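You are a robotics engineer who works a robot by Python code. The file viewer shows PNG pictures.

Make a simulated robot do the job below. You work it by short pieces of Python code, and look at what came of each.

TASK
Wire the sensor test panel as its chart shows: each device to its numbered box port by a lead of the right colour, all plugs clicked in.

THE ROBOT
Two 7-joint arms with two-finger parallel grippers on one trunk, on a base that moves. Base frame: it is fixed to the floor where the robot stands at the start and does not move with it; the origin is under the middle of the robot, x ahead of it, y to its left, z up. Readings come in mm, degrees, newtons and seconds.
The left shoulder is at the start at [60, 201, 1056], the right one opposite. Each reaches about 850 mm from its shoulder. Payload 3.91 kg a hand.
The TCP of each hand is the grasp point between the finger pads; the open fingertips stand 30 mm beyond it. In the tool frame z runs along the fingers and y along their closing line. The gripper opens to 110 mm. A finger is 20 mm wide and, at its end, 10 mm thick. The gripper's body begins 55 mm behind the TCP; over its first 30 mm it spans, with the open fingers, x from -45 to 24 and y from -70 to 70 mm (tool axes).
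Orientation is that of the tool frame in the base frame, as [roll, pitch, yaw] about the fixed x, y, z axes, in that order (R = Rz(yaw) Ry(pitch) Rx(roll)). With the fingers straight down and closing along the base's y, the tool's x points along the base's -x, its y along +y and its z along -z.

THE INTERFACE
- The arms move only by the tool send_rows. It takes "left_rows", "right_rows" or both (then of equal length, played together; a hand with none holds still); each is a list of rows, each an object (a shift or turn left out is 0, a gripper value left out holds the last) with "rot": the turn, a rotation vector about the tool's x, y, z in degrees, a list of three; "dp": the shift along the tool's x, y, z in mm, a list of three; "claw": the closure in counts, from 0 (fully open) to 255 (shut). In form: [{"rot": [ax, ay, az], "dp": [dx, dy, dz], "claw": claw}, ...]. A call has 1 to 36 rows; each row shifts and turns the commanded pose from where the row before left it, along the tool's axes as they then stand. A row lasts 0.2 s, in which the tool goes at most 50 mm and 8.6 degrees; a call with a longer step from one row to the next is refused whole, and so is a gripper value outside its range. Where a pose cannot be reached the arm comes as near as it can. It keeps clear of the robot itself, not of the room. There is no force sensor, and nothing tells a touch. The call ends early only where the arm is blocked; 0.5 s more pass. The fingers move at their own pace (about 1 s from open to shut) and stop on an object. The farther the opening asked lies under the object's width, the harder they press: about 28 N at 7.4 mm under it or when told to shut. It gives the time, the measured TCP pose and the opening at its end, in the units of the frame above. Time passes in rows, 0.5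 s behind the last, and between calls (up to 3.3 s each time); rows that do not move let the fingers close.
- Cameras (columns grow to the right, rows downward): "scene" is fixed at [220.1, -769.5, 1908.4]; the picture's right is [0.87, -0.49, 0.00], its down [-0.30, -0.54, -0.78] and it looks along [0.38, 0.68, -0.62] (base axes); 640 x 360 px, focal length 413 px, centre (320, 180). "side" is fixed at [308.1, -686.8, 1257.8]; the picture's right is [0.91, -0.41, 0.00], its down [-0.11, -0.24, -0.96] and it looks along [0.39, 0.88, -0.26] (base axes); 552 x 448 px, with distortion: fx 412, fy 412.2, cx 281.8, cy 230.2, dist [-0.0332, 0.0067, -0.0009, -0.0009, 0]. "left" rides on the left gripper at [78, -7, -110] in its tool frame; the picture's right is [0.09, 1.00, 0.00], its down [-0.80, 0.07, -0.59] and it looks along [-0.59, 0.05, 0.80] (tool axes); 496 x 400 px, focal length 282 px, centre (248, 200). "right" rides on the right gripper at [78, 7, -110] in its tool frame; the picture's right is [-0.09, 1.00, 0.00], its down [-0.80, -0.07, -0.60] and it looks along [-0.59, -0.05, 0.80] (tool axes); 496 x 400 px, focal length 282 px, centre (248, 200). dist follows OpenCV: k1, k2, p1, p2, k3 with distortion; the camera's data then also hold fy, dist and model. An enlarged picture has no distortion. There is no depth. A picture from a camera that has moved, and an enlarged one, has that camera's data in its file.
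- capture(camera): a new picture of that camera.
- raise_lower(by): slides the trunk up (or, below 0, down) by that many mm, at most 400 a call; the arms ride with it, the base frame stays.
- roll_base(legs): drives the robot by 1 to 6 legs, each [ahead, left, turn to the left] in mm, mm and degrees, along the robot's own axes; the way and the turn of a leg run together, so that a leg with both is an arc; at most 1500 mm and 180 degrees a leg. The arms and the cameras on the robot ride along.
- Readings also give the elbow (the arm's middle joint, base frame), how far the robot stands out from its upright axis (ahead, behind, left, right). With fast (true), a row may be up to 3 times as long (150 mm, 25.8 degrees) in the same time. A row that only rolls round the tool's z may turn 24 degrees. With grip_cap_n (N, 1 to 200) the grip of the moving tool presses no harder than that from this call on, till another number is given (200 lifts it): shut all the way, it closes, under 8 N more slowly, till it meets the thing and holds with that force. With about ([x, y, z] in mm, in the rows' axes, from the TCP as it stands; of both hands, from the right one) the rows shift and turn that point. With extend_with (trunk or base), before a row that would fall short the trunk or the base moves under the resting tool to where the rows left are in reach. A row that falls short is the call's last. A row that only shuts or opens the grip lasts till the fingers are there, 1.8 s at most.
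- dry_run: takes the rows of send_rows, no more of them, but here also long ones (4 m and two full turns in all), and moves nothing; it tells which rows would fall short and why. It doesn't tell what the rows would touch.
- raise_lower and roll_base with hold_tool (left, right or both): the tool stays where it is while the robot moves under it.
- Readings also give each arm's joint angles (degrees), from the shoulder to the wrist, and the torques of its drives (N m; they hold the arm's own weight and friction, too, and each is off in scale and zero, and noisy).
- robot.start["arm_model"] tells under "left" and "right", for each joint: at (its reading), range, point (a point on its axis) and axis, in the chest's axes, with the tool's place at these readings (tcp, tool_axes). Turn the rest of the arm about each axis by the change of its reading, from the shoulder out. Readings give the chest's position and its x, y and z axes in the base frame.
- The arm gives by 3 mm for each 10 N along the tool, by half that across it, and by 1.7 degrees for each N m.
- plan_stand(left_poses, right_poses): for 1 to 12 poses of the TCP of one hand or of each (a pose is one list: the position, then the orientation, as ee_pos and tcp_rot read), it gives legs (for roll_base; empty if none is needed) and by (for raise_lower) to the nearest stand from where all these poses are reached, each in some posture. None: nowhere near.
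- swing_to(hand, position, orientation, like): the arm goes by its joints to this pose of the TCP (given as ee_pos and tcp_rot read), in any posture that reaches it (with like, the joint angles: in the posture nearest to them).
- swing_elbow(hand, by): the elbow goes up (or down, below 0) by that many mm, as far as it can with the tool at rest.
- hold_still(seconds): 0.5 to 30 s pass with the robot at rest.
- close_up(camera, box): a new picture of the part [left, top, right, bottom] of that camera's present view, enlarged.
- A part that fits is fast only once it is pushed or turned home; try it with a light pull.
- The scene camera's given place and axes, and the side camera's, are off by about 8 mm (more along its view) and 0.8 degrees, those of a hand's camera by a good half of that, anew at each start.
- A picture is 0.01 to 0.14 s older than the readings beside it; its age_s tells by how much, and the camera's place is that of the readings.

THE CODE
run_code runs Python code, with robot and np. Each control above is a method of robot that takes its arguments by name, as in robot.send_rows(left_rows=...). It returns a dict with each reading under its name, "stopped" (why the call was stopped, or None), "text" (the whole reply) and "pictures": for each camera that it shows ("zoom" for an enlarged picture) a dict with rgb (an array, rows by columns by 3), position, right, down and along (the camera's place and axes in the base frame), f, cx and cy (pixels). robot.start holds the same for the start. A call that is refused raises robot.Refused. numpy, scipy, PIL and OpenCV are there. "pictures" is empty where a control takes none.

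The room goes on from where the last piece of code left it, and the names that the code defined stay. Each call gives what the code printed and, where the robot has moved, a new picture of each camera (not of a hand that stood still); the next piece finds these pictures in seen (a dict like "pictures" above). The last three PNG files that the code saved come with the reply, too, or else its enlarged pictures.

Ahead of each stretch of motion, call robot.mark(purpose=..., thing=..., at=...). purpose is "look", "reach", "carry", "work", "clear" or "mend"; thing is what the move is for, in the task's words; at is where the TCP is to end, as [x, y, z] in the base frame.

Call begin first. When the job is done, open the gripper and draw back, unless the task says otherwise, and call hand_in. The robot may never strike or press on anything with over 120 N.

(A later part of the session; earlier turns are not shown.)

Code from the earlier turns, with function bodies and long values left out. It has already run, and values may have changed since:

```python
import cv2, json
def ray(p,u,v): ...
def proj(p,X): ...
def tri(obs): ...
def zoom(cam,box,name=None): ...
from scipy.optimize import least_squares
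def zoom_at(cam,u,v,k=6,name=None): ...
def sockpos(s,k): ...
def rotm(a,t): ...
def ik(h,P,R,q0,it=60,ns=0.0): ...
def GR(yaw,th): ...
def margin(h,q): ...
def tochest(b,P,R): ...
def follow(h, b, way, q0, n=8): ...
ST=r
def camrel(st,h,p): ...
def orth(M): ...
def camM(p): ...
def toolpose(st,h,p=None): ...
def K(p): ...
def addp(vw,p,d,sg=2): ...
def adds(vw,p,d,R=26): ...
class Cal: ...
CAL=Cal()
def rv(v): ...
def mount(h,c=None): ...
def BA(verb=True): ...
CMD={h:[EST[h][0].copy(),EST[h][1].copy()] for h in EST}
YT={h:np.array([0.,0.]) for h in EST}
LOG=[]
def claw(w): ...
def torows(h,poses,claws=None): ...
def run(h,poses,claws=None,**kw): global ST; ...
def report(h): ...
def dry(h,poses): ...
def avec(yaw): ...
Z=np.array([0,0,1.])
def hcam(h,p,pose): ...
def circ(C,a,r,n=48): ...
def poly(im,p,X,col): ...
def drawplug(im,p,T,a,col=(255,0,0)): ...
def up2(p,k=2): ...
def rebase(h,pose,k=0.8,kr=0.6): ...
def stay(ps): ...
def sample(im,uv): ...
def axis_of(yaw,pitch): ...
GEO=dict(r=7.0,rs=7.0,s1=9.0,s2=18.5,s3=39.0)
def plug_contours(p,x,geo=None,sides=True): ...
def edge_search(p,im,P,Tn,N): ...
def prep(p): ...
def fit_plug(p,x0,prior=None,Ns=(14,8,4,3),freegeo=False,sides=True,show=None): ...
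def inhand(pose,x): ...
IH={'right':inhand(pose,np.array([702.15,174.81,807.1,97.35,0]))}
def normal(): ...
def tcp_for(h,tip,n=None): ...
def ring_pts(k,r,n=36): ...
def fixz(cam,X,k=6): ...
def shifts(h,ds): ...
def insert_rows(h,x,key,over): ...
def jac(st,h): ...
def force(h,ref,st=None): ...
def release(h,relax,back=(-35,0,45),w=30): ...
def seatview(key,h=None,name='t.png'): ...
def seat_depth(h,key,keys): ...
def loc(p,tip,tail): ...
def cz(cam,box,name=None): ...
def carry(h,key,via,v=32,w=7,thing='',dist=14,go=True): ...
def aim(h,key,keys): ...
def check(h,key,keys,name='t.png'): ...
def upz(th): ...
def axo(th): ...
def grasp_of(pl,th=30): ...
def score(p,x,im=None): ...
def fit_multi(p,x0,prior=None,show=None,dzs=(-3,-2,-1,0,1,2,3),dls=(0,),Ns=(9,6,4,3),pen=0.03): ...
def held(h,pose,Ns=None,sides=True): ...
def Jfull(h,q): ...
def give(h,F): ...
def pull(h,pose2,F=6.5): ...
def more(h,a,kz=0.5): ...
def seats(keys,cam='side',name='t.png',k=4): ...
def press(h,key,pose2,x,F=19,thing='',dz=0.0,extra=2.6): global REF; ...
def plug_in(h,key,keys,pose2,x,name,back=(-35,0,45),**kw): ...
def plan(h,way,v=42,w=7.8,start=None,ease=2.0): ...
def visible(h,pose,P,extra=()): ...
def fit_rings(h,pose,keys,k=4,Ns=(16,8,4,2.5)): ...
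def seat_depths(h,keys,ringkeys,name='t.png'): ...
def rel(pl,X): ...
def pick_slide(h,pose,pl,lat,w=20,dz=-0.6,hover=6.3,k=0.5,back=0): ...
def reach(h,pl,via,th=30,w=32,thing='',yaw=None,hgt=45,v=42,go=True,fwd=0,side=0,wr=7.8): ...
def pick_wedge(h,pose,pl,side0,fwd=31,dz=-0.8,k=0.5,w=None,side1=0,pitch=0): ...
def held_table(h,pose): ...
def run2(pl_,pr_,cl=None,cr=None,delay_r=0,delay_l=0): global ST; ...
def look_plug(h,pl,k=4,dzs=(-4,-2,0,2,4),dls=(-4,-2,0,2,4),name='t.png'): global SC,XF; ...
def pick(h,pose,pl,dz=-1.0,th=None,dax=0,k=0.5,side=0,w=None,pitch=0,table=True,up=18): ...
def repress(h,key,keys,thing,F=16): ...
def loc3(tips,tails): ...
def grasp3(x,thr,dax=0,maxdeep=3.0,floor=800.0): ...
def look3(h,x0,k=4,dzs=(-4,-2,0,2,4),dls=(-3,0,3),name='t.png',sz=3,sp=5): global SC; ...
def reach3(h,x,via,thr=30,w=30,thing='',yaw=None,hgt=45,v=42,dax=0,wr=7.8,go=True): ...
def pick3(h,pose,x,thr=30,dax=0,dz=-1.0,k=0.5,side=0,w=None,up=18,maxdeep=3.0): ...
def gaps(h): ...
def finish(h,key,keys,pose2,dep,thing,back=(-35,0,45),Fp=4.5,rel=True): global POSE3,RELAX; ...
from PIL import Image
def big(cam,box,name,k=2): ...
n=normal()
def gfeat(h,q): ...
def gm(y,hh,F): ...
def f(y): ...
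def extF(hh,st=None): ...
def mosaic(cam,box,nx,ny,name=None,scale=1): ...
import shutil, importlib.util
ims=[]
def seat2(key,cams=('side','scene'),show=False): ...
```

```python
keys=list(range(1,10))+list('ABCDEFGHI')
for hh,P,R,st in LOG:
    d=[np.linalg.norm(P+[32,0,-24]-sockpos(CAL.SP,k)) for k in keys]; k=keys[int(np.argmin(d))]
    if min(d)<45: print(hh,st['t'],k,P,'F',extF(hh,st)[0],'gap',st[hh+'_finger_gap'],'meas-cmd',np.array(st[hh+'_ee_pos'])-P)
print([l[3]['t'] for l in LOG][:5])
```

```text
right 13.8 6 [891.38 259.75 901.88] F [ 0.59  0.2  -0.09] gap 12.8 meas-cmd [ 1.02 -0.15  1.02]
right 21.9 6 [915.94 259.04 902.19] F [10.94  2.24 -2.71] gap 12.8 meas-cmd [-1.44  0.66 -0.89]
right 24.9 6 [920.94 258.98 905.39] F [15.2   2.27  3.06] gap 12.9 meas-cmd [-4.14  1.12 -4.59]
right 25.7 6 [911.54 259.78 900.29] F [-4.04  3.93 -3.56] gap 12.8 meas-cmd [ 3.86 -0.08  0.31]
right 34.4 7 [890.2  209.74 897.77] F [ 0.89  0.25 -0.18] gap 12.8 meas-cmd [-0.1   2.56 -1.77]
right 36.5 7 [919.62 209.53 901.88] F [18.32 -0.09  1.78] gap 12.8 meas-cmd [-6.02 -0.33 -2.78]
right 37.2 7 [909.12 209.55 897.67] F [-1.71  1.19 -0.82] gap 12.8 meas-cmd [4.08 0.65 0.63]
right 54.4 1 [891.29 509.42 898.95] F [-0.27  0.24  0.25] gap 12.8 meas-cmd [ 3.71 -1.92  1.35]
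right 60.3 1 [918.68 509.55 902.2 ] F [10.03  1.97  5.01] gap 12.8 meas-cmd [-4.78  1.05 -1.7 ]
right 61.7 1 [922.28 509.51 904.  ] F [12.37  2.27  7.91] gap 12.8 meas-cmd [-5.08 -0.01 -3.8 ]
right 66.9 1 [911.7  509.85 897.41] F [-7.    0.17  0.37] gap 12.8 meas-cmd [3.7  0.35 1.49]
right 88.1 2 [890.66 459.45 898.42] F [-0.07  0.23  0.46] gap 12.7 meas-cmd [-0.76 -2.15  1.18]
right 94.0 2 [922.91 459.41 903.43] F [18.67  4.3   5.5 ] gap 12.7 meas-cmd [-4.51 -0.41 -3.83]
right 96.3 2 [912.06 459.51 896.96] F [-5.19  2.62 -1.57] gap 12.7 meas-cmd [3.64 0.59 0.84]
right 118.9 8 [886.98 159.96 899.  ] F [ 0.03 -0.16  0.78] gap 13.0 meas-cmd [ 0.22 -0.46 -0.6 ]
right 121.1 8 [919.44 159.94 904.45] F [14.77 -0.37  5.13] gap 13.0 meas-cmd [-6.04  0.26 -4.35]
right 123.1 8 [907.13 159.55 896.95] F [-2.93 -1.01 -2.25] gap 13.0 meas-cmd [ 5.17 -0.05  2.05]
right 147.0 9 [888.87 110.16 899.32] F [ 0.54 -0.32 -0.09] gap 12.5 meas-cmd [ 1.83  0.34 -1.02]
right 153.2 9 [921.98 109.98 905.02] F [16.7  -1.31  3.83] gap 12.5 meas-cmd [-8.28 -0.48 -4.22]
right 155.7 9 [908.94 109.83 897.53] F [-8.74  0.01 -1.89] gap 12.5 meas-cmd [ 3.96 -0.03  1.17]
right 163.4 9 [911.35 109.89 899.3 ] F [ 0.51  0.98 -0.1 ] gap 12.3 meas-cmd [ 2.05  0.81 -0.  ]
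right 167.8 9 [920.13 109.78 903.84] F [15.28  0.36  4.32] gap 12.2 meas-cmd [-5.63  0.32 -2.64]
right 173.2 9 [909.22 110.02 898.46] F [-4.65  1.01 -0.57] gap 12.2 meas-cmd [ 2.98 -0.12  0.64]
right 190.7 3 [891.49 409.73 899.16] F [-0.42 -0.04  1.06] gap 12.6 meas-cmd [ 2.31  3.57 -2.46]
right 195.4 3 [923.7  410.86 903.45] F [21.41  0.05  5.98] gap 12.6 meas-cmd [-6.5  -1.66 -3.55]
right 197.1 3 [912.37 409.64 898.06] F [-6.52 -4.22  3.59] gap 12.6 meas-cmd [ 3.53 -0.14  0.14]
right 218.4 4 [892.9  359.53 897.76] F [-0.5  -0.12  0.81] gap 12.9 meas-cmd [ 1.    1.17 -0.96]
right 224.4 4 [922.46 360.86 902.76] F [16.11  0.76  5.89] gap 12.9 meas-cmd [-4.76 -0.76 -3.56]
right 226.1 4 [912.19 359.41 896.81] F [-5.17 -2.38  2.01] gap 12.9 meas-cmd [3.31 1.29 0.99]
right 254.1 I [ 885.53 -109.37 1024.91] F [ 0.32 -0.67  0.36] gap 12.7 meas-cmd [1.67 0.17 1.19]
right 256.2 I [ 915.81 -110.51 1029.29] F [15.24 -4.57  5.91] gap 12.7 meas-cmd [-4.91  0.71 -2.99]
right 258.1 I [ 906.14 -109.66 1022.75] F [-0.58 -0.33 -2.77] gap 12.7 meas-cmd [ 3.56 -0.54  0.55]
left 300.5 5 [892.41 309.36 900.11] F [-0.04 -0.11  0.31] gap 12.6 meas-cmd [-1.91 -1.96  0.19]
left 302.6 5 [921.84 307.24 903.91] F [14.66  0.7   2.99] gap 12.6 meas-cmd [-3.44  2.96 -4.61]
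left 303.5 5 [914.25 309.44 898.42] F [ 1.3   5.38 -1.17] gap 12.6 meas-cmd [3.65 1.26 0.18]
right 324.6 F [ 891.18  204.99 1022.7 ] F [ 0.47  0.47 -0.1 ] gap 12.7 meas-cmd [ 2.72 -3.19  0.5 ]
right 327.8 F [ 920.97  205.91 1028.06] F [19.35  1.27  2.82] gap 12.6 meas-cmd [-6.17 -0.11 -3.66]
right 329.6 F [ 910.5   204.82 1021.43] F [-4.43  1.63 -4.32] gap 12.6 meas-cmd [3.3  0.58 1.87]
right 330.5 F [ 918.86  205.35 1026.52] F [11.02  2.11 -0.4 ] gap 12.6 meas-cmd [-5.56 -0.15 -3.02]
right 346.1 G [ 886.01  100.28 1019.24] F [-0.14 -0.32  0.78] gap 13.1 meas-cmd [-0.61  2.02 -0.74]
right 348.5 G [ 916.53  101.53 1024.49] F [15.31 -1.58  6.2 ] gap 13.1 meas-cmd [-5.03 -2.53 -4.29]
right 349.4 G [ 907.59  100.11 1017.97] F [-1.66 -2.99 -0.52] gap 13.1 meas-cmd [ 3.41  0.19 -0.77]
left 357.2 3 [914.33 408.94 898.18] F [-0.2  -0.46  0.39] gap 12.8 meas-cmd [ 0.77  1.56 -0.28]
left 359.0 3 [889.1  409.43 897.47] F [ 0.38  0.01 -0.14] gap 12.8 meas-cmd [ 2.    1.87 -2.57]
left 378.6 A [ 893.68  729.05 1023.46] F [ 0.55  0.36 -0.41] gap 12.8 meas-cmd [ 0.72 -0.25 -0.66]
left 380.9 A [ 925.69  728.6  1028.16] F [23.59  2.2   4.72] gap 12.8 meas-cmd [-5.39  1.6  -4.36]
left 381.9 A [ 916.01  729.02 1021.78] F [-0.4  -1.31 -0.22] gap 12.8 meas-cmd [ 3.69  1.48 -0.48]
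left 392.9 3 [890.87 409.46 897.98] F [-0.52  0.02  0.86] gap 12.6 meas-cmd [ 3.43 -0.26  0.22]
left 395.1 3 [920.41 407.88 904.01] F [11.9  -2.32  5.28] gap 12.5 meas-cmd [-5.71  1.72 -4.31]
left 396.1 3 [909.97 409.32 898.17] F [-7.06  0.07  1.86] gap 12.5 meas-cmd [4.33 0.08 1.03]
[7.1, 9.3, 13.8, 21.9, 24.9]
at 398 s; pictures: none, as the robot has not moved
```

```python
Ws=cz('side',[228,240,356,344]); Wc=cz('scene',[258,165,386,262])
from scipy.interpolate import splprep,splev
def dens(pts,nn=260):
    p=np.array(pts,float)/2; tck,u=splprep(p.T,s=0,k=min(3,len(p)-1)); return np.array(splev(np.linspace(0,1,nn),tck)).T
def recon(a,b,Wa=None,Wb=None):
    Wa=Ws if Wa is None else Wa; Wb=Wc if Wb is None else Wb
    A=dens(a);B=dens(b); ra=np.array([ray(Wa,*p)[1] for p in A]); rb=np.array([ray(Wb,*p)[1] for p in B]); oa=np.array(Wa['position']); ob=np.array(Wb['position'])
    c=ra@rb.T; w=oa-ob; d=ra@w; e=rb@w; den=1-c*c
    s=(c*e[None]-d[:,None])/den; t=(e[None]-c*d[:,None])/den
    XA=oa+s[...,None]*ra[:,None]; XB=ob+t[...,None]*rb[None]; X=(XA+XB)/2; C=np.linalg.norm(XA-XB,axis=2)**2+np.clip(801-X[...,2],0,None)**2
    nA,nB=C.shape; D=np.full(C.shape,1e18); D[0,0]=0; bk=np.zeros(C.shape,int); st=[(1,1),(1,2),(2,1),(1,3),(3,1),(2,3),(3,2)]
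    for i in range(1,nA):
        for k,(di,dj) in enumerate(st):
            if i<di: continue
            dx=X[i,dj:]-X[i-di,:-dj]; cand=D[i-di,:-dj]+C[i,dj:]*(di+dj)+0.6*(dx**2).sum(1)/(di+dj)
            m=cand<D[i,dj:]; D[i,dj:][m]=cand[m]; bk[i,dj:][m]=k
    i,j=nA-1,nB-1; P=[X[i,j]]
    while i>0 and j>0: di,dj=st[bk[i,j]]; i-=di; j-=dj; P.append(X[i,j])
    P=np.array(P[::-1]); from scipy.ndimage import gaussian_filter1d as gf; Q=gf(P,2.5,axis=0,mode='nearest'); return Q
TR={
'G2':([(668,42),(590,82),(540,140),(490,215),(440,285),(385,345),(310,385),(200,412),(135,435),(125,458),(165,475),(300,481),(450,478),(600,484),(670,497),(705,525),(745,565),(800,612),(875,670)],[(600,-25),(565,18),(535,68),(510,125),(478,180),(455,225),(410,272),(350,302),(305,328),(302,358),(335,374),(420,377),(520,381),(600,403),(645,425),(670,460),(700,497),(735,535),(770,573)]),
'G1':([(612,10),(550,32),(510,100),(475,175),(445,235),(425,305),(400,365),(385,405),(410,418),(450,408),(520,378),(600,343),(680,328),(770,332),(830,365),(868,415),(868,475),(825,540),(765,598),(715,632),(665,655)],[(580,-62),(520,-8),(498,60),(480,125),(472,180),(466,230),(456,280),(453,322),(475,336),(505,326),(550,300),(600,281),(650,280),(700,290),(735,320),(760,365),(762,410),(738,460),(705,500),(680,526),(652,546)]),
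'Y8':([(1100,291),(1000,327),(900,355),(790,376),(690,380),(600,368),(540,346),(490,321),(430,296),(370,294),(300,313),(250,345),(228,385),(228,418),(270,425),(350,422),(400,426),(450,445),(505,473),(570,508),(625,546)],[(905,279),(850,302),(790,317),(720,323),(670,319),(625,302),(575,268),(525,225),(475,190),(435,187),(395,208),(370,238),(358,290),(364,338),(390,353),(440,357),(470,362),(505,383),(548,406),(590,435),(618,461)]),
'Y5':([(860,152),(760,175),(660,205),(570,243),(490,292),(440,345),(405,400),(378,445),(368,478),(400,495),(460,484),(498,458),(495,433),(450,422),(400,410),(350,378),(290,362),(245,338),(185,300),(117,261)],[(765,114),(700,135),(620,162),(560,197),(515,235),(485,280),(468,325),(459,370),(460,405),(488,430),(520,424),(541,400),(528,357),(495,341),(462,322),(432,275),(392,248),(362,228),(315,182),(267,142)]),
'Y6':([(1100,492),(1020,458),(940,450),(860,463),(790,505),(735,565),(690,615),(645,668)],[(905,455),(850,415),(800,399),(760,402),(715,438),(680,490),(652,530),(633,572)]),
'B9':([(1100,380),(990,415),(890,435),(780,412),(680,393),(560,387),(470,396),(415,412),(385,432),(405,438),(470,415),(560,370),(700,275),(850,180),(1000,70),(1100,8)],[(960,340),(880,369),(790,380),(725,355),(660,322),(590,308),(525,315),(485,337),(465,365),(490,377),(545,363),(600,343),(700,298),(810,243),(905,198),(955,172)]),
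'B4':([(792,116),(700,137),(630,182),(570,238),(490,310),(420,365),(370,420),(325,485),(303,550),(325,579),(385,555),(440,500),(500,415),(570,320),(650,225),(730,115),(820,5)],[(700,70),(635,103),(595,148),(560,195),(510,262),(470,308),(448,355),(430,405),(423,455),(445,481),(483,464),(515,420),(545,370),(590,308),(655,228),(715,152),(795,72)]),
'B7':([(1015,243),(930,275),(840,330),(760,400),(680,455),(640,498),(626,545),(660,590),(760,615),(860,630),(970,638),(1100,664)],[(862,222),(800,250),(750,285),(700,332),(650,358),(622,395),(617,445),(650,485),(715,518),(780,550),(860,556),(950,577)]),
'G3':([(725,75),(640,98),(560,118),(460,119),(385,132),(320,175),(260,220),(215,239),(160,228),(112,208),(106,160),(130,80),(165,3)],[(660,17),(600,42),(540,53),(490,56),(440,70),(400,92),(365,114),(338,122),(300,105),(255,72),(241,35),(245,-20),(262,-70)])}
CU={k:recon(*v) for k,v in TR.items()}
def topview(CU,plugs={},name='top.png',k=2.0,x0=1000,y0=620,W=1400,H=1000):
    im=np.full((H,W,3),235,np.uint8); col={'G':(110,110,110),'Y':(215,175,0),'B':(20,60,200)}
    uv=lambda P:(int((y0-P[1])*k),int((x0-P[0])*k))
    for g in range(-200,901,50):
        cv2.line(im,uv((0,g)),uv((1200,g)),(205,205,205),1); cv2.putText(im,str(g),(uv((0,g))[0]+2,12),0,0.45,(0,0,0))
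    for g in range(450,1001,50):
        cv2.line(im,uv((g,-400)),uv((g,1000)),(205,205,205),1); cv2.putText(im,str(g),(2,uv((g,0))[1]-2),0,0.45,(0,0,0))
    segs=[((a[2]+b[2])/2,a,b,nm,4.5) for nm,P in CU.items() for a,b in zip(P[:-1],P[1:])]
    for nm,x in plugs.items():
        a=axis_of(x[3],x[4]); segs+=[((x[:3]-s*a)[2],x[:3]-s*a,x[:3]-(s+1)*a,nm,4 if s<9 else (14 if s<39 else 7)) for s in range(48)]
    for z,a,b,nm,w in sorted(segs,key=lambda s:s[0]):
        if w<8: cv2.line(im,uv(a),uv(b),col[nm[0]],int(w*k))
        else:
            t=np.cross(b-a,Z); t=t/np.linalg.norm(t)*7; cv2.line(im,uv(a+t),uv(a-t),col[nm[0]],3)
    for nm,P in CU.items():
        s=np.r_[0,np.cumsum(np.linalg.norm(np.diff(P,axis=0),axis=1))]
        for ss in np.arange(0,s[-1],45):
            p=P[np.searchsorted(s,ss)]; cv2.putText(im,'%d'%(p[2]-800),uv(p),0,0.45,{'G':(0,0,0),'Y':(200,0,0),'B':(0,130,0)}[nm[0]],1)
        print(nm,round(s[-1]),end='; ')
    Image.fromarray(im).save(name)
def pl3(ts,tc,es,ec): return loc3([(Ws,ts[0]/2,ts[1]/2),(Wc,tc[0]/2,tc[1]/2)],[(Ws,es[0]/2,es[1]/2),(Wc,ec[0]/2,ec[1]/2)])
PL={'G2':pl3((1011,768),(842,637),(877,672),(771,574)),'Y8':pl3((744,636),(688,524),(627,548),(620,462)),'Y6':pl3((595,771),(611,655),(643,671),(632,575)),'G1':pl3((507,696),(557,592),(655,655),(643,549))}
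topview(CU,PL)
```

```text
loc3 [786.38  25.1  804.05 -69.02 -15.67] len 46.0 miss [0.3 0.3 0.6 0.6]
loc3 [758.72 123.54 804.72 -70.25 -15.43] len 47.1 miss [0.6 0.6 0.1 0.1]
loc3 [ 683.09   66.96  805.57 -132.49   -9.72] len 45.4 miss [0.1 0.1 0.6 0.6]
loc3 [ 680.04  113.88  807.4  -174.66   -0.35] len 49.1 miss [0.  0.  0.8 0.8]
G2 618; G1 626; Y8 618; Y5 621; Y6 203; B9 580; B4 591; B7 388; G3 419;
at 398 s; pictures: top.png
```

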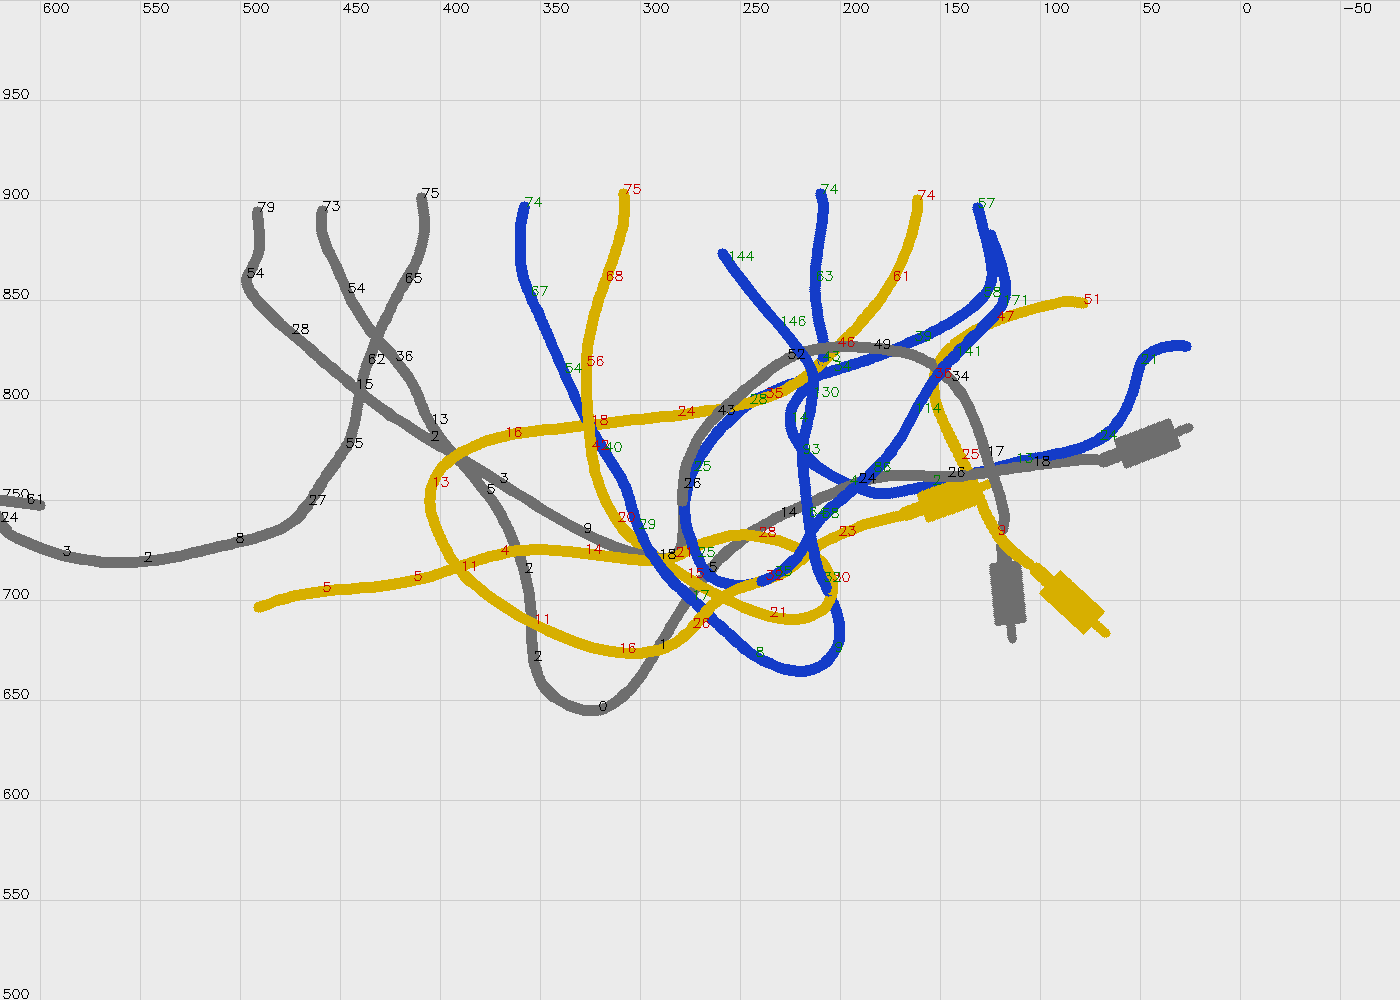

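```python
h='right'; rebase(h,toolpose(ST,h),0.3,0.5); rebase('left',toolpose(ST,'left'),0.3,0.5)
xG2=PL['G2']; thr=28
P,R,t,deep=grasp3(xG2,thr); print(P,t,deep)
pr=plan(h,[(np.array([795,55,1030.]),-38,24),(P+45*Z,xG2[3],thr+xG2[4])],v=40,w=7.8,ease=2.5); print(len(pr),dry(h,pr))
pl_=plan('left',[(np.array([805,470,1005.]),12,30),(np.array([700,670,1050.]),45,30)],v=40,w=7.8,ease=2.5); print(len(pl_),dry('left',pl_))
IHs=IH[h]; IH[h]=(t,R.T@axis_of(xG2[3],xG2[4])); Pd,yw,tl=tcp_for(h,sockpos(CAL.SP,'D')+14*n); print(Pd,yw,tl)
pp=plan(h,[(np.array([745,180,1020.]),-45,22),(np.array([830,410,1040.]),-4,tl),(Pd,yw,tl)]); print(dry(h,pp)); IH[h]=IHs
big('side',[262,262,290,285],'z1.png'); big('scene',[290,180,330,203],'z2.png')
```

```text
[775.3   54.   834.42] [-23.76   0.    36.29] 3.0
13 every row is in reach
12 every row is in reach
[ 920.86  414.45 1020.9 ] -0.6188526328014639 28.000000000002142
right hand would fall short: row 11, 12, 13, 14 (row 11: the arm would meet the other arm; short by 20.0 mm and 3.0 degrees; no clear posture reaches the last pose from here; it does with the base 0.0 mm ahead and 100.0 to the left; with extend_with the robot looks for a place from which the rows are in reach)
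at 398 s; pictures: scene, side, z1.png, z2.png
```

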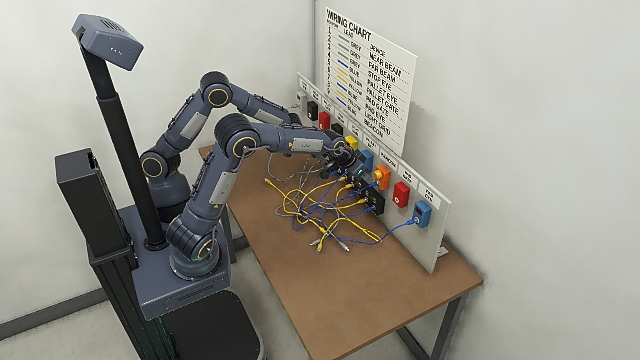

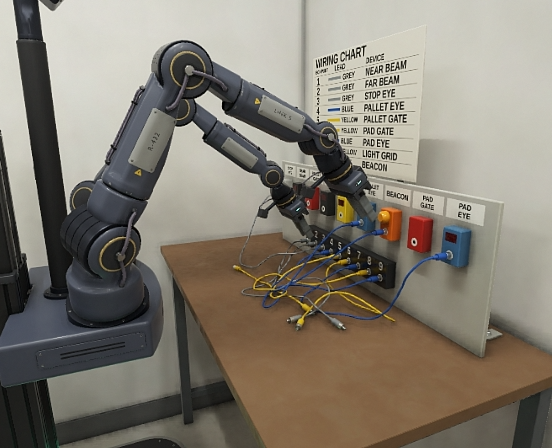

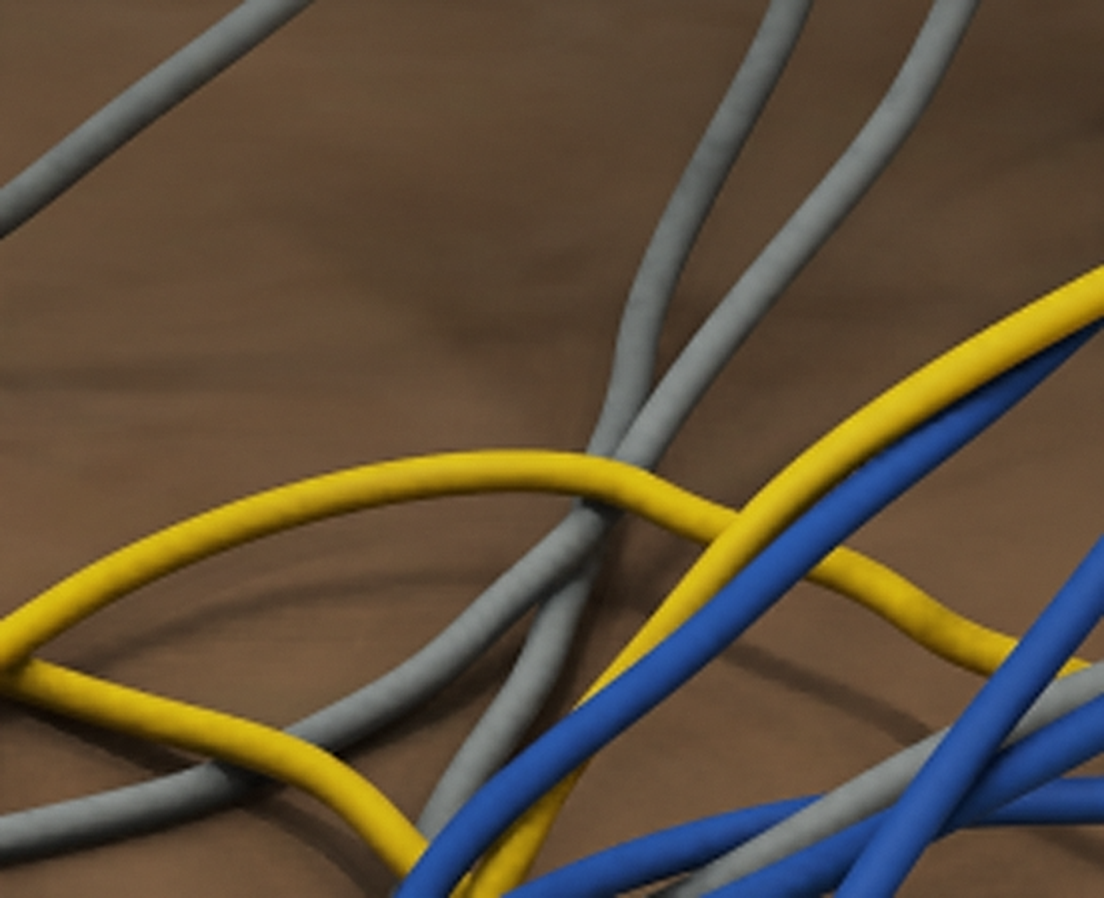

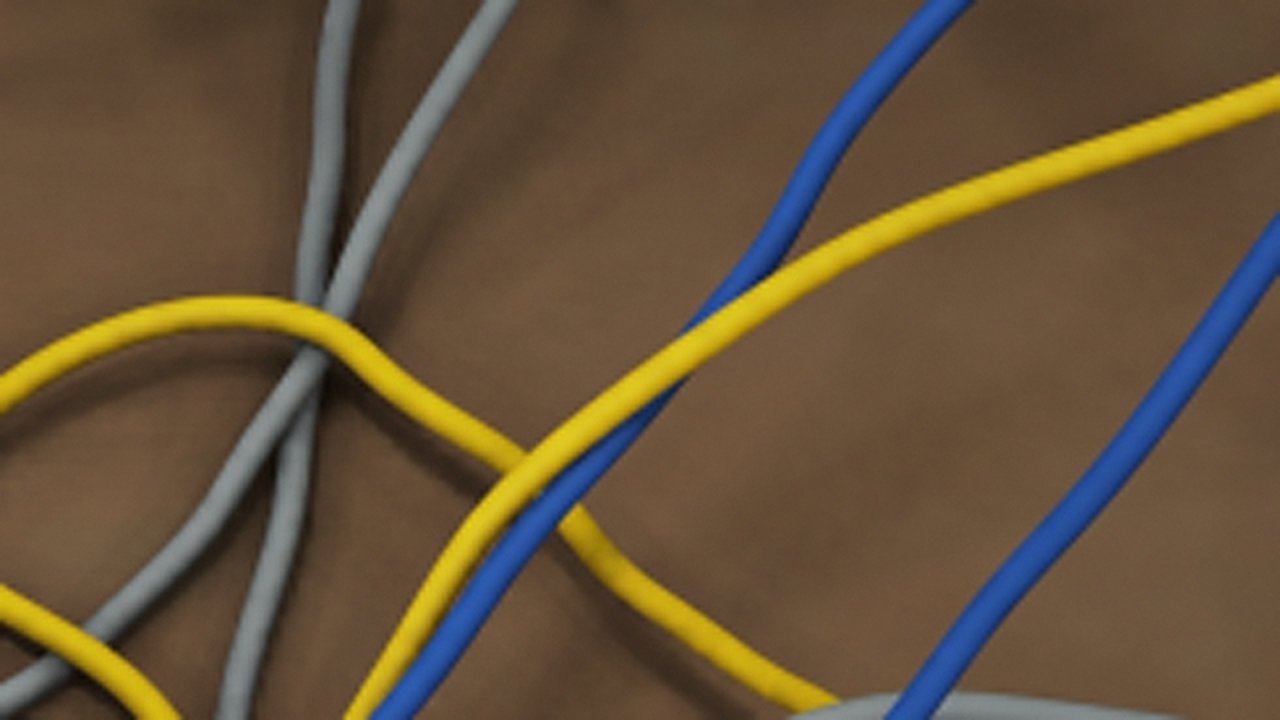

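```python
thr=30; P,R,t,deep=grasp3(xG2,thr)
pr=plan(h,[(np.array([795,55,1030.]),-38,25),(P+45*Z,xG2[3],thr+xG2[4])],v=40,w=7.8,ease=2.5)
robot.mark(purpose='reach',thing='grey lead of port 2, free plug',at=[float(a) for a in P])
run2(pl_,pr,None,claw(30))
pose,x=look3(h,xG2)
IHs=IH[h]; IH[h]=(t,R.T@axis_of(xG2[3],xG2[4])); Pd,yw,tl=tcp_for(h,sockpos(CAL.SP,'D')+16*n); print(Pd,yw,tl)
pp=plan(h,[(np.array([745,180,1020.]),-45,22),(np.array([830,410,1040.]),-4,tl),(Pd,yw,tl)]); print(dry(h,pp)); IH[h]=IHs
```

```text
13 every row is in reach
left t 401.2 cmd [ 700.  670. 1050.] [45. 30.] meas-cmd [-1.37  0.37  0.29] [-0.22  0.11 -0.17] gap 30.6 
   q [-58.0, 25.0, -79.1, 108.3, -13.9, 34.0, 37.5] tq [-2.88, -2.51, -0.53, -6.42, -0.14, -0.43, 0.0] chest z 1056.0
right t 401.2 cmd [775.02  54.73 879.43] [-69.02  14.33] meas-cmd [ 0.24 -0.83 -0.41] [-0.17 -0.1   0.4 ] gap 29.9 
   q [-29.0, 53.2, -44.6, 90.5, 1.1, 39.7, 67.4] tq [-5.67, -14.21, -1.63, -4.31, -0.25, -0.1, -0.01] chest z 1056.0
plug [785.23  23.36 805.08 -73.83 -12.63] 0.43 score 17.4 was [786.38  25.1  804.05 -69.02 -15.67]
[ 922.12  414.44 1020.7 ] -0.6188409353216326 30.00000000009512
every row is in reach
at 401 s; pictures: scene, right, left, side, t.png
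```

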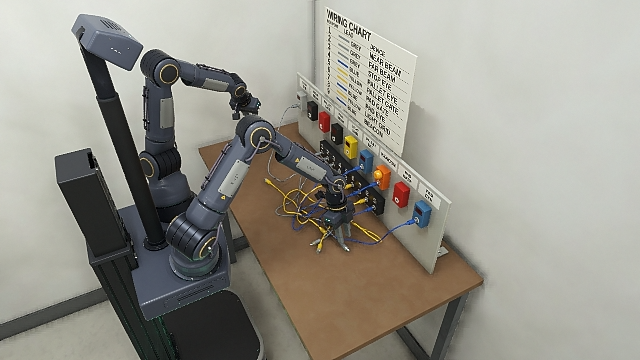

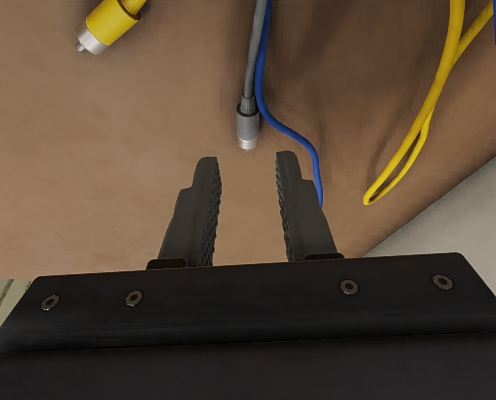

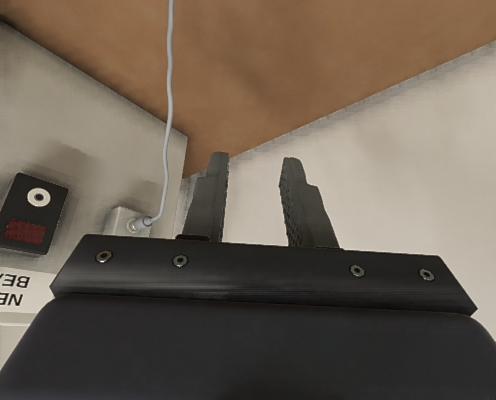

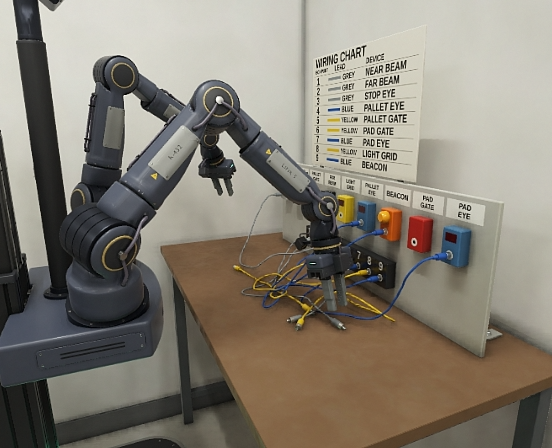

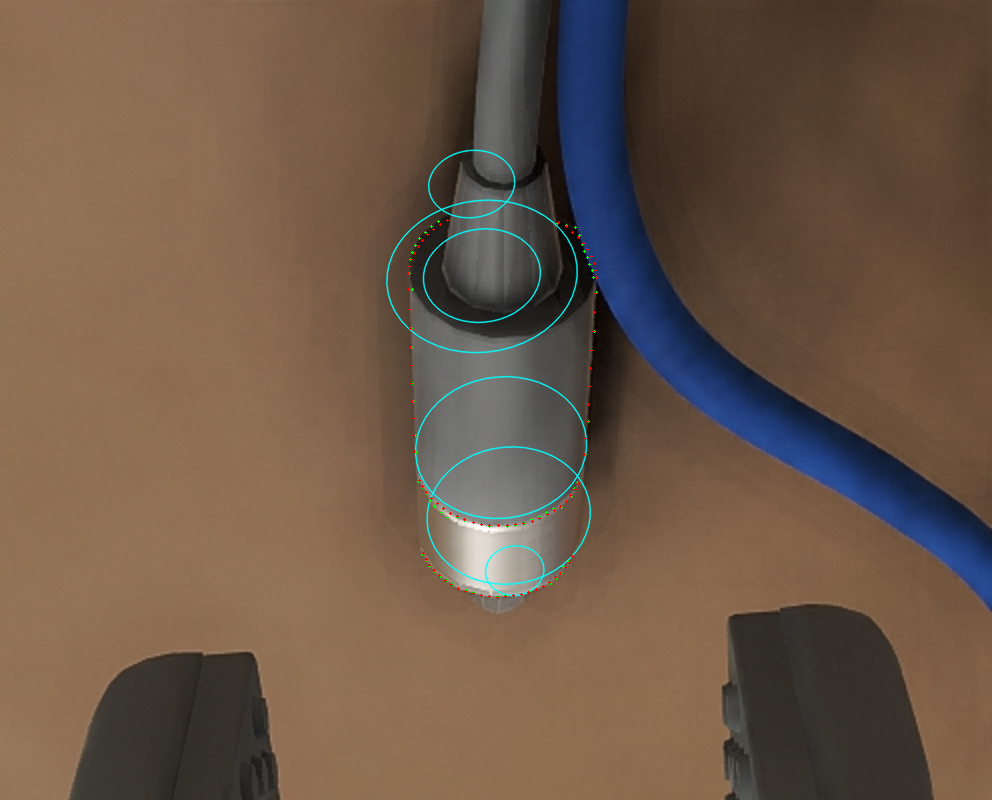

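```python
Wh=hcam(h,zoom(h,[148,0,398,202]),pose); Image.fromarray(Wh['rgb']).resize((992,800),Image.LANCZOS).save('z1.png')
Wf=hcam(h,zoom(h,[0,0,496,400]),pose)
hp=[(268,2),(263,40),(259,80),(261,105),(272,121),(295,135),(311,150),(317,170),(320,200)]
Bc=dens([(650,485),(715,518),(780,550),(860,556),(950,577),(1010,584),(1070,562),(1130,510),(1200,460),(1260,434)],400)
Bs=dens([(660,590),(760,615),(860,630),(970,638),(1100,664)],300)
a=avec(x[3]); l=avec(x[3]+90)
for uv in hp:
    out=[]
    for W_,B_ in((Wc,Bc),(Ws,Bs)):
        rs=[tri([(Wf,uv[0]+.5,uv[1]+.5),(W_,*b)]) for b in B_]; k=int(np.argmin([r[1][0] for r in rs])); X=rs[k][0]; out.append((X,round(rs[k][1][0],1),np.array([(X-x[:3])@a,(X-x[:3])@l])))
    print(uv,*out)
```

```text
(268, 2) (array([767.97, 114.04, 813.07]), 0.1, array([-91.89,   8.68])) (array([768.19, 113.8 , 812.27]), 0.0, array([-91.61,   8.83]))
(263, 40) (array([770.31,  99.83, 816.79]), 0.1, array([-77.59,   6.97])) (array([770.54,  99.63, 816.42]), 0.0, array([-77.34,   7.14]))
(259, 80) (array([773.66,  83.05, 822.01]), 0.1, array([-60.55,   5.51])) (array([773.94,  82.77, 821.63]), 0.1, array([-60.2 ,   5.71]))
(261, 105) (array([778.66,  71.44, 825.06]), 0.1, array([-48.  ,   7.09])) (array([778.61,  71.38, 824.9 ]), 0.0, array([-47.96,   7.03]))
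(272, 121) (array([787.81,  63.64, 825.33]), 0.0, array([-37.97,  13.71])) (array([787.73,  63.8 , 825.55]), 0.0, array([-38.14,  13.67]))
(295, 135) (array([806.  ,  55.87, 822.24]), 0.1, array([-25.44,  29.01])) (array([805.51,  56.52, 823.13]), 0.0, array([-26.2 ,  28.72]))
(311, 150) (array([822.35,  45.66, 819.71]), 0.1, array([-11.07,  41.87])) (array([822.19,  45.72, 819.71]), 0.0, array([-11.18,  41.73]))
(317, 170) (array([834.11,  30.93, 820.86]), 0.0, array([ 6.35, 49.05])) (array([825.75,  37.78, 824.63]), 5.0, array([-2.57, 42.93]))
(320, 200) (array([847.39,   7.91, 827.29]), 0.0, array([32.16, 55.4 ])) (array([824.67,  27.92, 835.71]), 12.8, array([ 6.61, 39.15]))
at 401 s; pictures: z1.png
```

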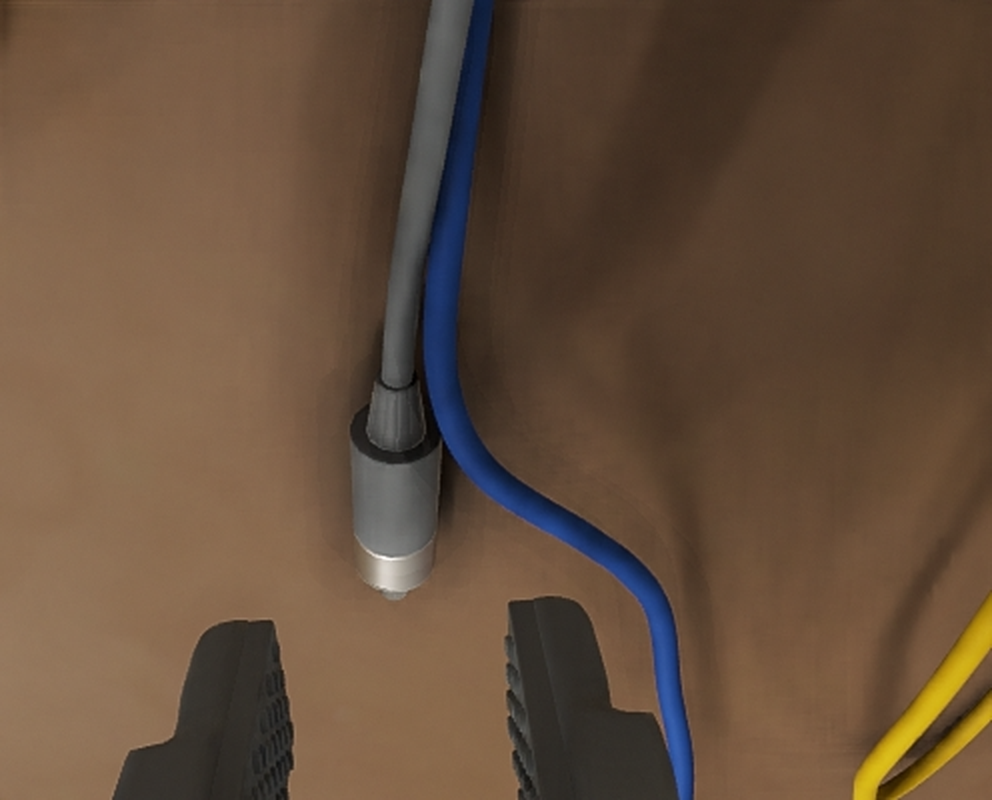

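```python
def pick3s(h,pose,x,thr=30,dax=0,w=21,fwd=14,side=0,dz=0,k=0.5,up=24,maxdeep=3.0,lat0=0):
    rebase(h,pose,k,0.5); yaw=x[3]+360*round((YT[h][0]-x[3])/360); P,R,t,deep=grasp3(x,thr,dax,maxdeep); th=thr+x[4]
    IH[h]=(t,R.T@axis_of(x[3],x[4])); g=P+dz*Z+side*avec(x[3]+90); a=avec(x[3]); l=avec(x[3]+90)*lat0
    ps=plan(h,[(g+a*fwd+l+up*Z,yaw,th),(g+a*fwd+l+3*Z,yaw,th),(g+a*fwd*0.6+l*0.6+0.7*Z,yaw,th),(g,yaw,th)],v=12,w=5,ease=1.5); ps+=[ps[-1]]
    run(h,ps,[claw(w)]*(len(ps)-1)+[255])
    W0=zoom(h,[0,0,496,400]); pose=toolpose(ST,h,W0); xx,rms,im=held(h,pose); ih=inhand(pose,xx)
    print('held',xx,round(rms,2),ih,'planned',IH[h],'deep',round(deep,1)); Image.fromarray(im).save('held.png')
    ok=11.5<ST[h+'_finger_gap']<14.5 and np.linalg.norm(ih[0]-IH[h][0])<4.5 and rms<0.9 and np.degrees(np.arccos(ih[1]@IH[h][1]))<5
    if ok: IH[h]=ih
    return ok
ok=pick3s(h,pose,x,30,0,w=21,fwd=14); print(ok,extF(h)[0])
```

```text
right t 403.6 cmd [775.95  55.34 833.74] [-73.83  17.37] meas-cmd [ 1.77 -0.71  2.32] [ 0.02 -0.12 -0.25] gap 12.9 
   q [-28.9, 60.9, -45.8, 89.7, 3.3, 35.5, 74.3] tq [-5.06, -13.9, -2.51, -3.82, -0.27, -0.17, 0.01] chest z 1056.1
held [787.14  20.22 803.64 -74.11 -12.85] 0.28 (array([-25.16,   0.12,  40.84]), array([-0.86, -0.  ,  0.5 ])) planned (array([-23.23,   0.  ,  37.29]), array([-0.87,  0.  ,  0.5 ])) deep 3.0
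True [ 0.67 -1.01 -2.11]
at 404 s; pictures: scene, right, side, held.png
```

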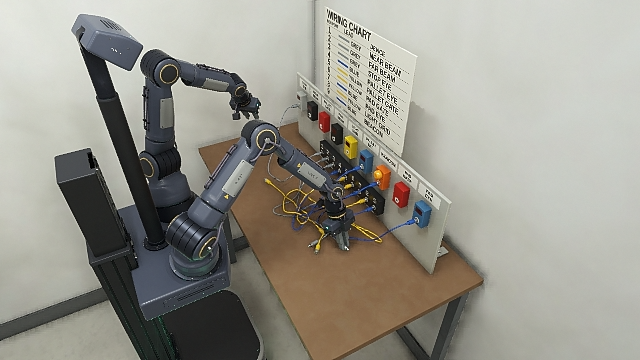

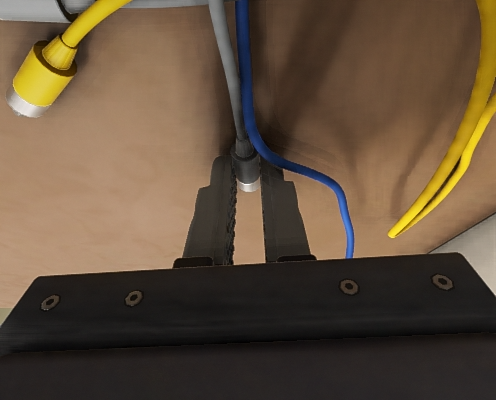

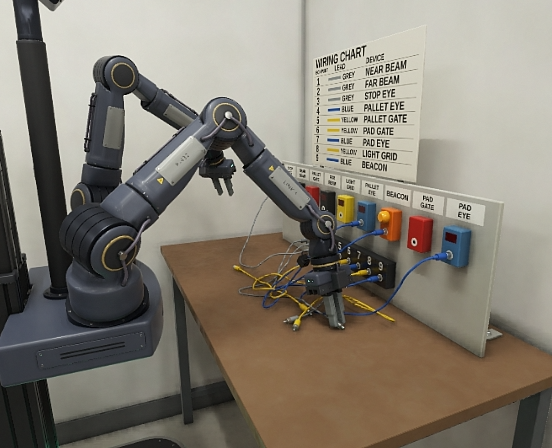

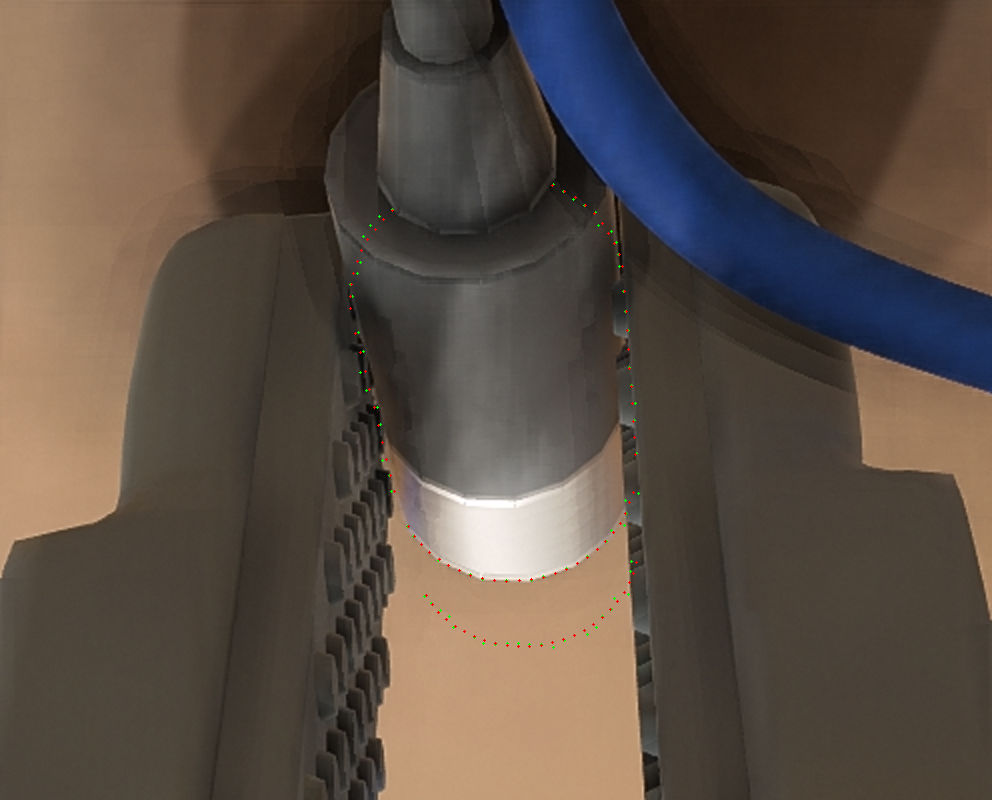

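```python
pose=toolpose(ST,h,zoom(h,[0,0,496,400]))
def refit(h,pose,shifts_=(-10,-8,-6,-4,-2,0,2)):
    t0,a0=IH[h]; T=pose[0]+pose[1]@t0; A=pose[1]@a0; full=hcam(h,zoom(h,[0,0,496,400]),pose); W=zoom_at(h,*proj(full,T-30*A),5); p=hcam(h,W,pose); pim=prep(p); res=[]
    for s in shifts_:
        for dz in (-2,0,2):
            x0=[*(T+s*A+dz*Z),np.degrees(np.arctan2(A[1],A[0])),np.degrees(np.arcsin(A[2]))]; xx,rms=fit_plug(p,x0,Ns=(10,6,3)); res.append((score(p,xx,pim),rms,xx))
    res.sort(key=lambda r:-r[0])
    for r in res[:4]: print(round(r[0],1),round(r[1],2),r[2],inhand(pose,r[2]))
    im=up2(p)['rgb']; xx,rms=fit_plug(p,res[0][2],Ns=(3,),show=im); Image.fromarray(im).save('held.png'); return xx
xx=refit(h,pose); IH[h]=inhand(pose,xx); gaps(h)
q=up2(fixz('side',xx[:3]),3); s=q['rgb'].copy(); drawplug(s,q,xx[:3],axis_of(xx[3],xx[4])); u,v=proj(q,xx[:3]).astype(int); Image.fromarray(s[v-400:v+200,u-400:u+200]).save('t.png')
```

```text
15.9 0.55 [784.83  28.14 805.9  -73.99  -9.23] (array([-17.86,   0.05,  36.19]), array([-0.89,  0.  ,  0.45]))
15.8 0.58 [784.71  28.7  806.24 -74.03  -9.69] (array([-17.41,   0.09,  35.69]), array([-0.89,  0.  ,  0.45]))
15.7 0.53 [784.71  28.76 806.24 -74.02  -9.84] (array([-17.35,   0.1 ,  35.67]), array([-0.89,  0.  ,  0.46]))
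15.1 0.56 [786.94  20.35 800.   -72.83  -8.31] (array([-23.8 ,  -0.07,  44.22]), array([-0.9 ,  0.02,  0.43]))
front corner gap 0.4 gap at lamp height 11.5
at 405 s; pictures: held.png, t.png
```

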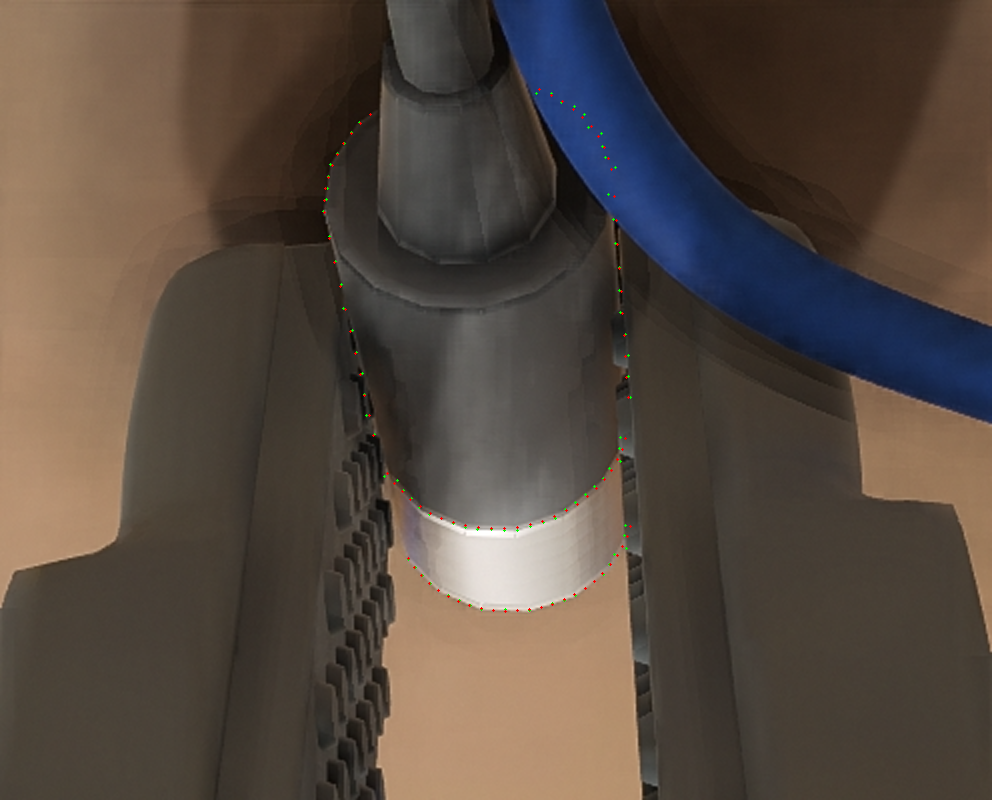

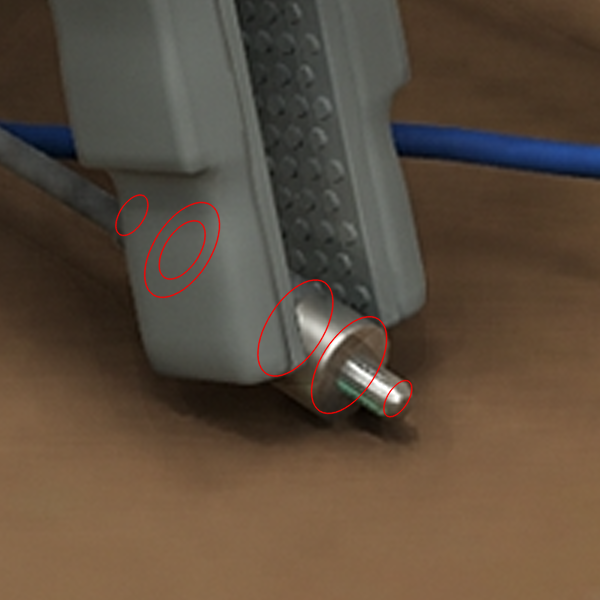

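```python
robot.mark(purpose='mend',thing='grey plug of port 2: grip farther back',at=[float(a) for a in CMD[h][0]-8*avec(xx[3])])
a=avec(xx[3]); l=avec(xx[3]+90)
ps=shifts(h,[0.8*Z-1.5*l,0.8*Z-2*l-2.5*a+0.5*Z,1.8*Z-2*l-6.5*a,1.6*Z-1*l-8.5*a,1.6*Z-1*l-8.5*a])
ps=[(CMD[h][0].copy(),CMD[h][1].copy(),YT[h].copy(),0)]+ps
run(h,ps,[claw(23)]*5+[255])
pose=toolpose(ST,h,zoom(h,[0,0,496,400])); xx=refit(h,pose,(0,2,4,6,8,10)); IH[h]=inhand(pose,xx); gaps(h); print(extF(h)[0])
```

```text
right t 407.1 cmd [772.65  63.24 835.34] [-73.83  17.37] meas-cmd [ 0.77 -1.31  1.14] [-0.04 -0.04 -0.23] gap 12.5 
   q [-30.3, 61.0, -46.0, 90.5, 3.3, 35.5, 75.2] tq [-5.78, -14.8, -2.2, -3.97, -0.22, -0.08, 0.0] chest z 1056.0
15.8 0.58 [782.85  28.19 807.17 -73.94  -8.74] (array([-25.16,   0.09,  38.08]), array([-0.9 ,  0.  ,  0.44]))
15.8 0.58 [782.91  28.01 807.07 -73.95  -8.62] (array([-25.31,   0.1 ,  38.23]), array([-0.9 ,  0.  ,  0.44]))
15.8 0.52 [782.82  28.24 807.18 -74.03  -8.87] (array([-25.1 ,   0.08,  38.05]), array([-0.9 ,  0.  ,  0.44]))
15.7 0.56 [782.82  28.31 807.22 -73.98  -8.9 ] (array([-25.06,   0.1 ,  37.99]), array([-0.9 ,  0.  ,  0.44]))
front corner gap 8.4 gap at lamp height 19.6
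[0.03 0.24 0.2 ]
at 407 s; pictures: scene, right, side, held.png
```

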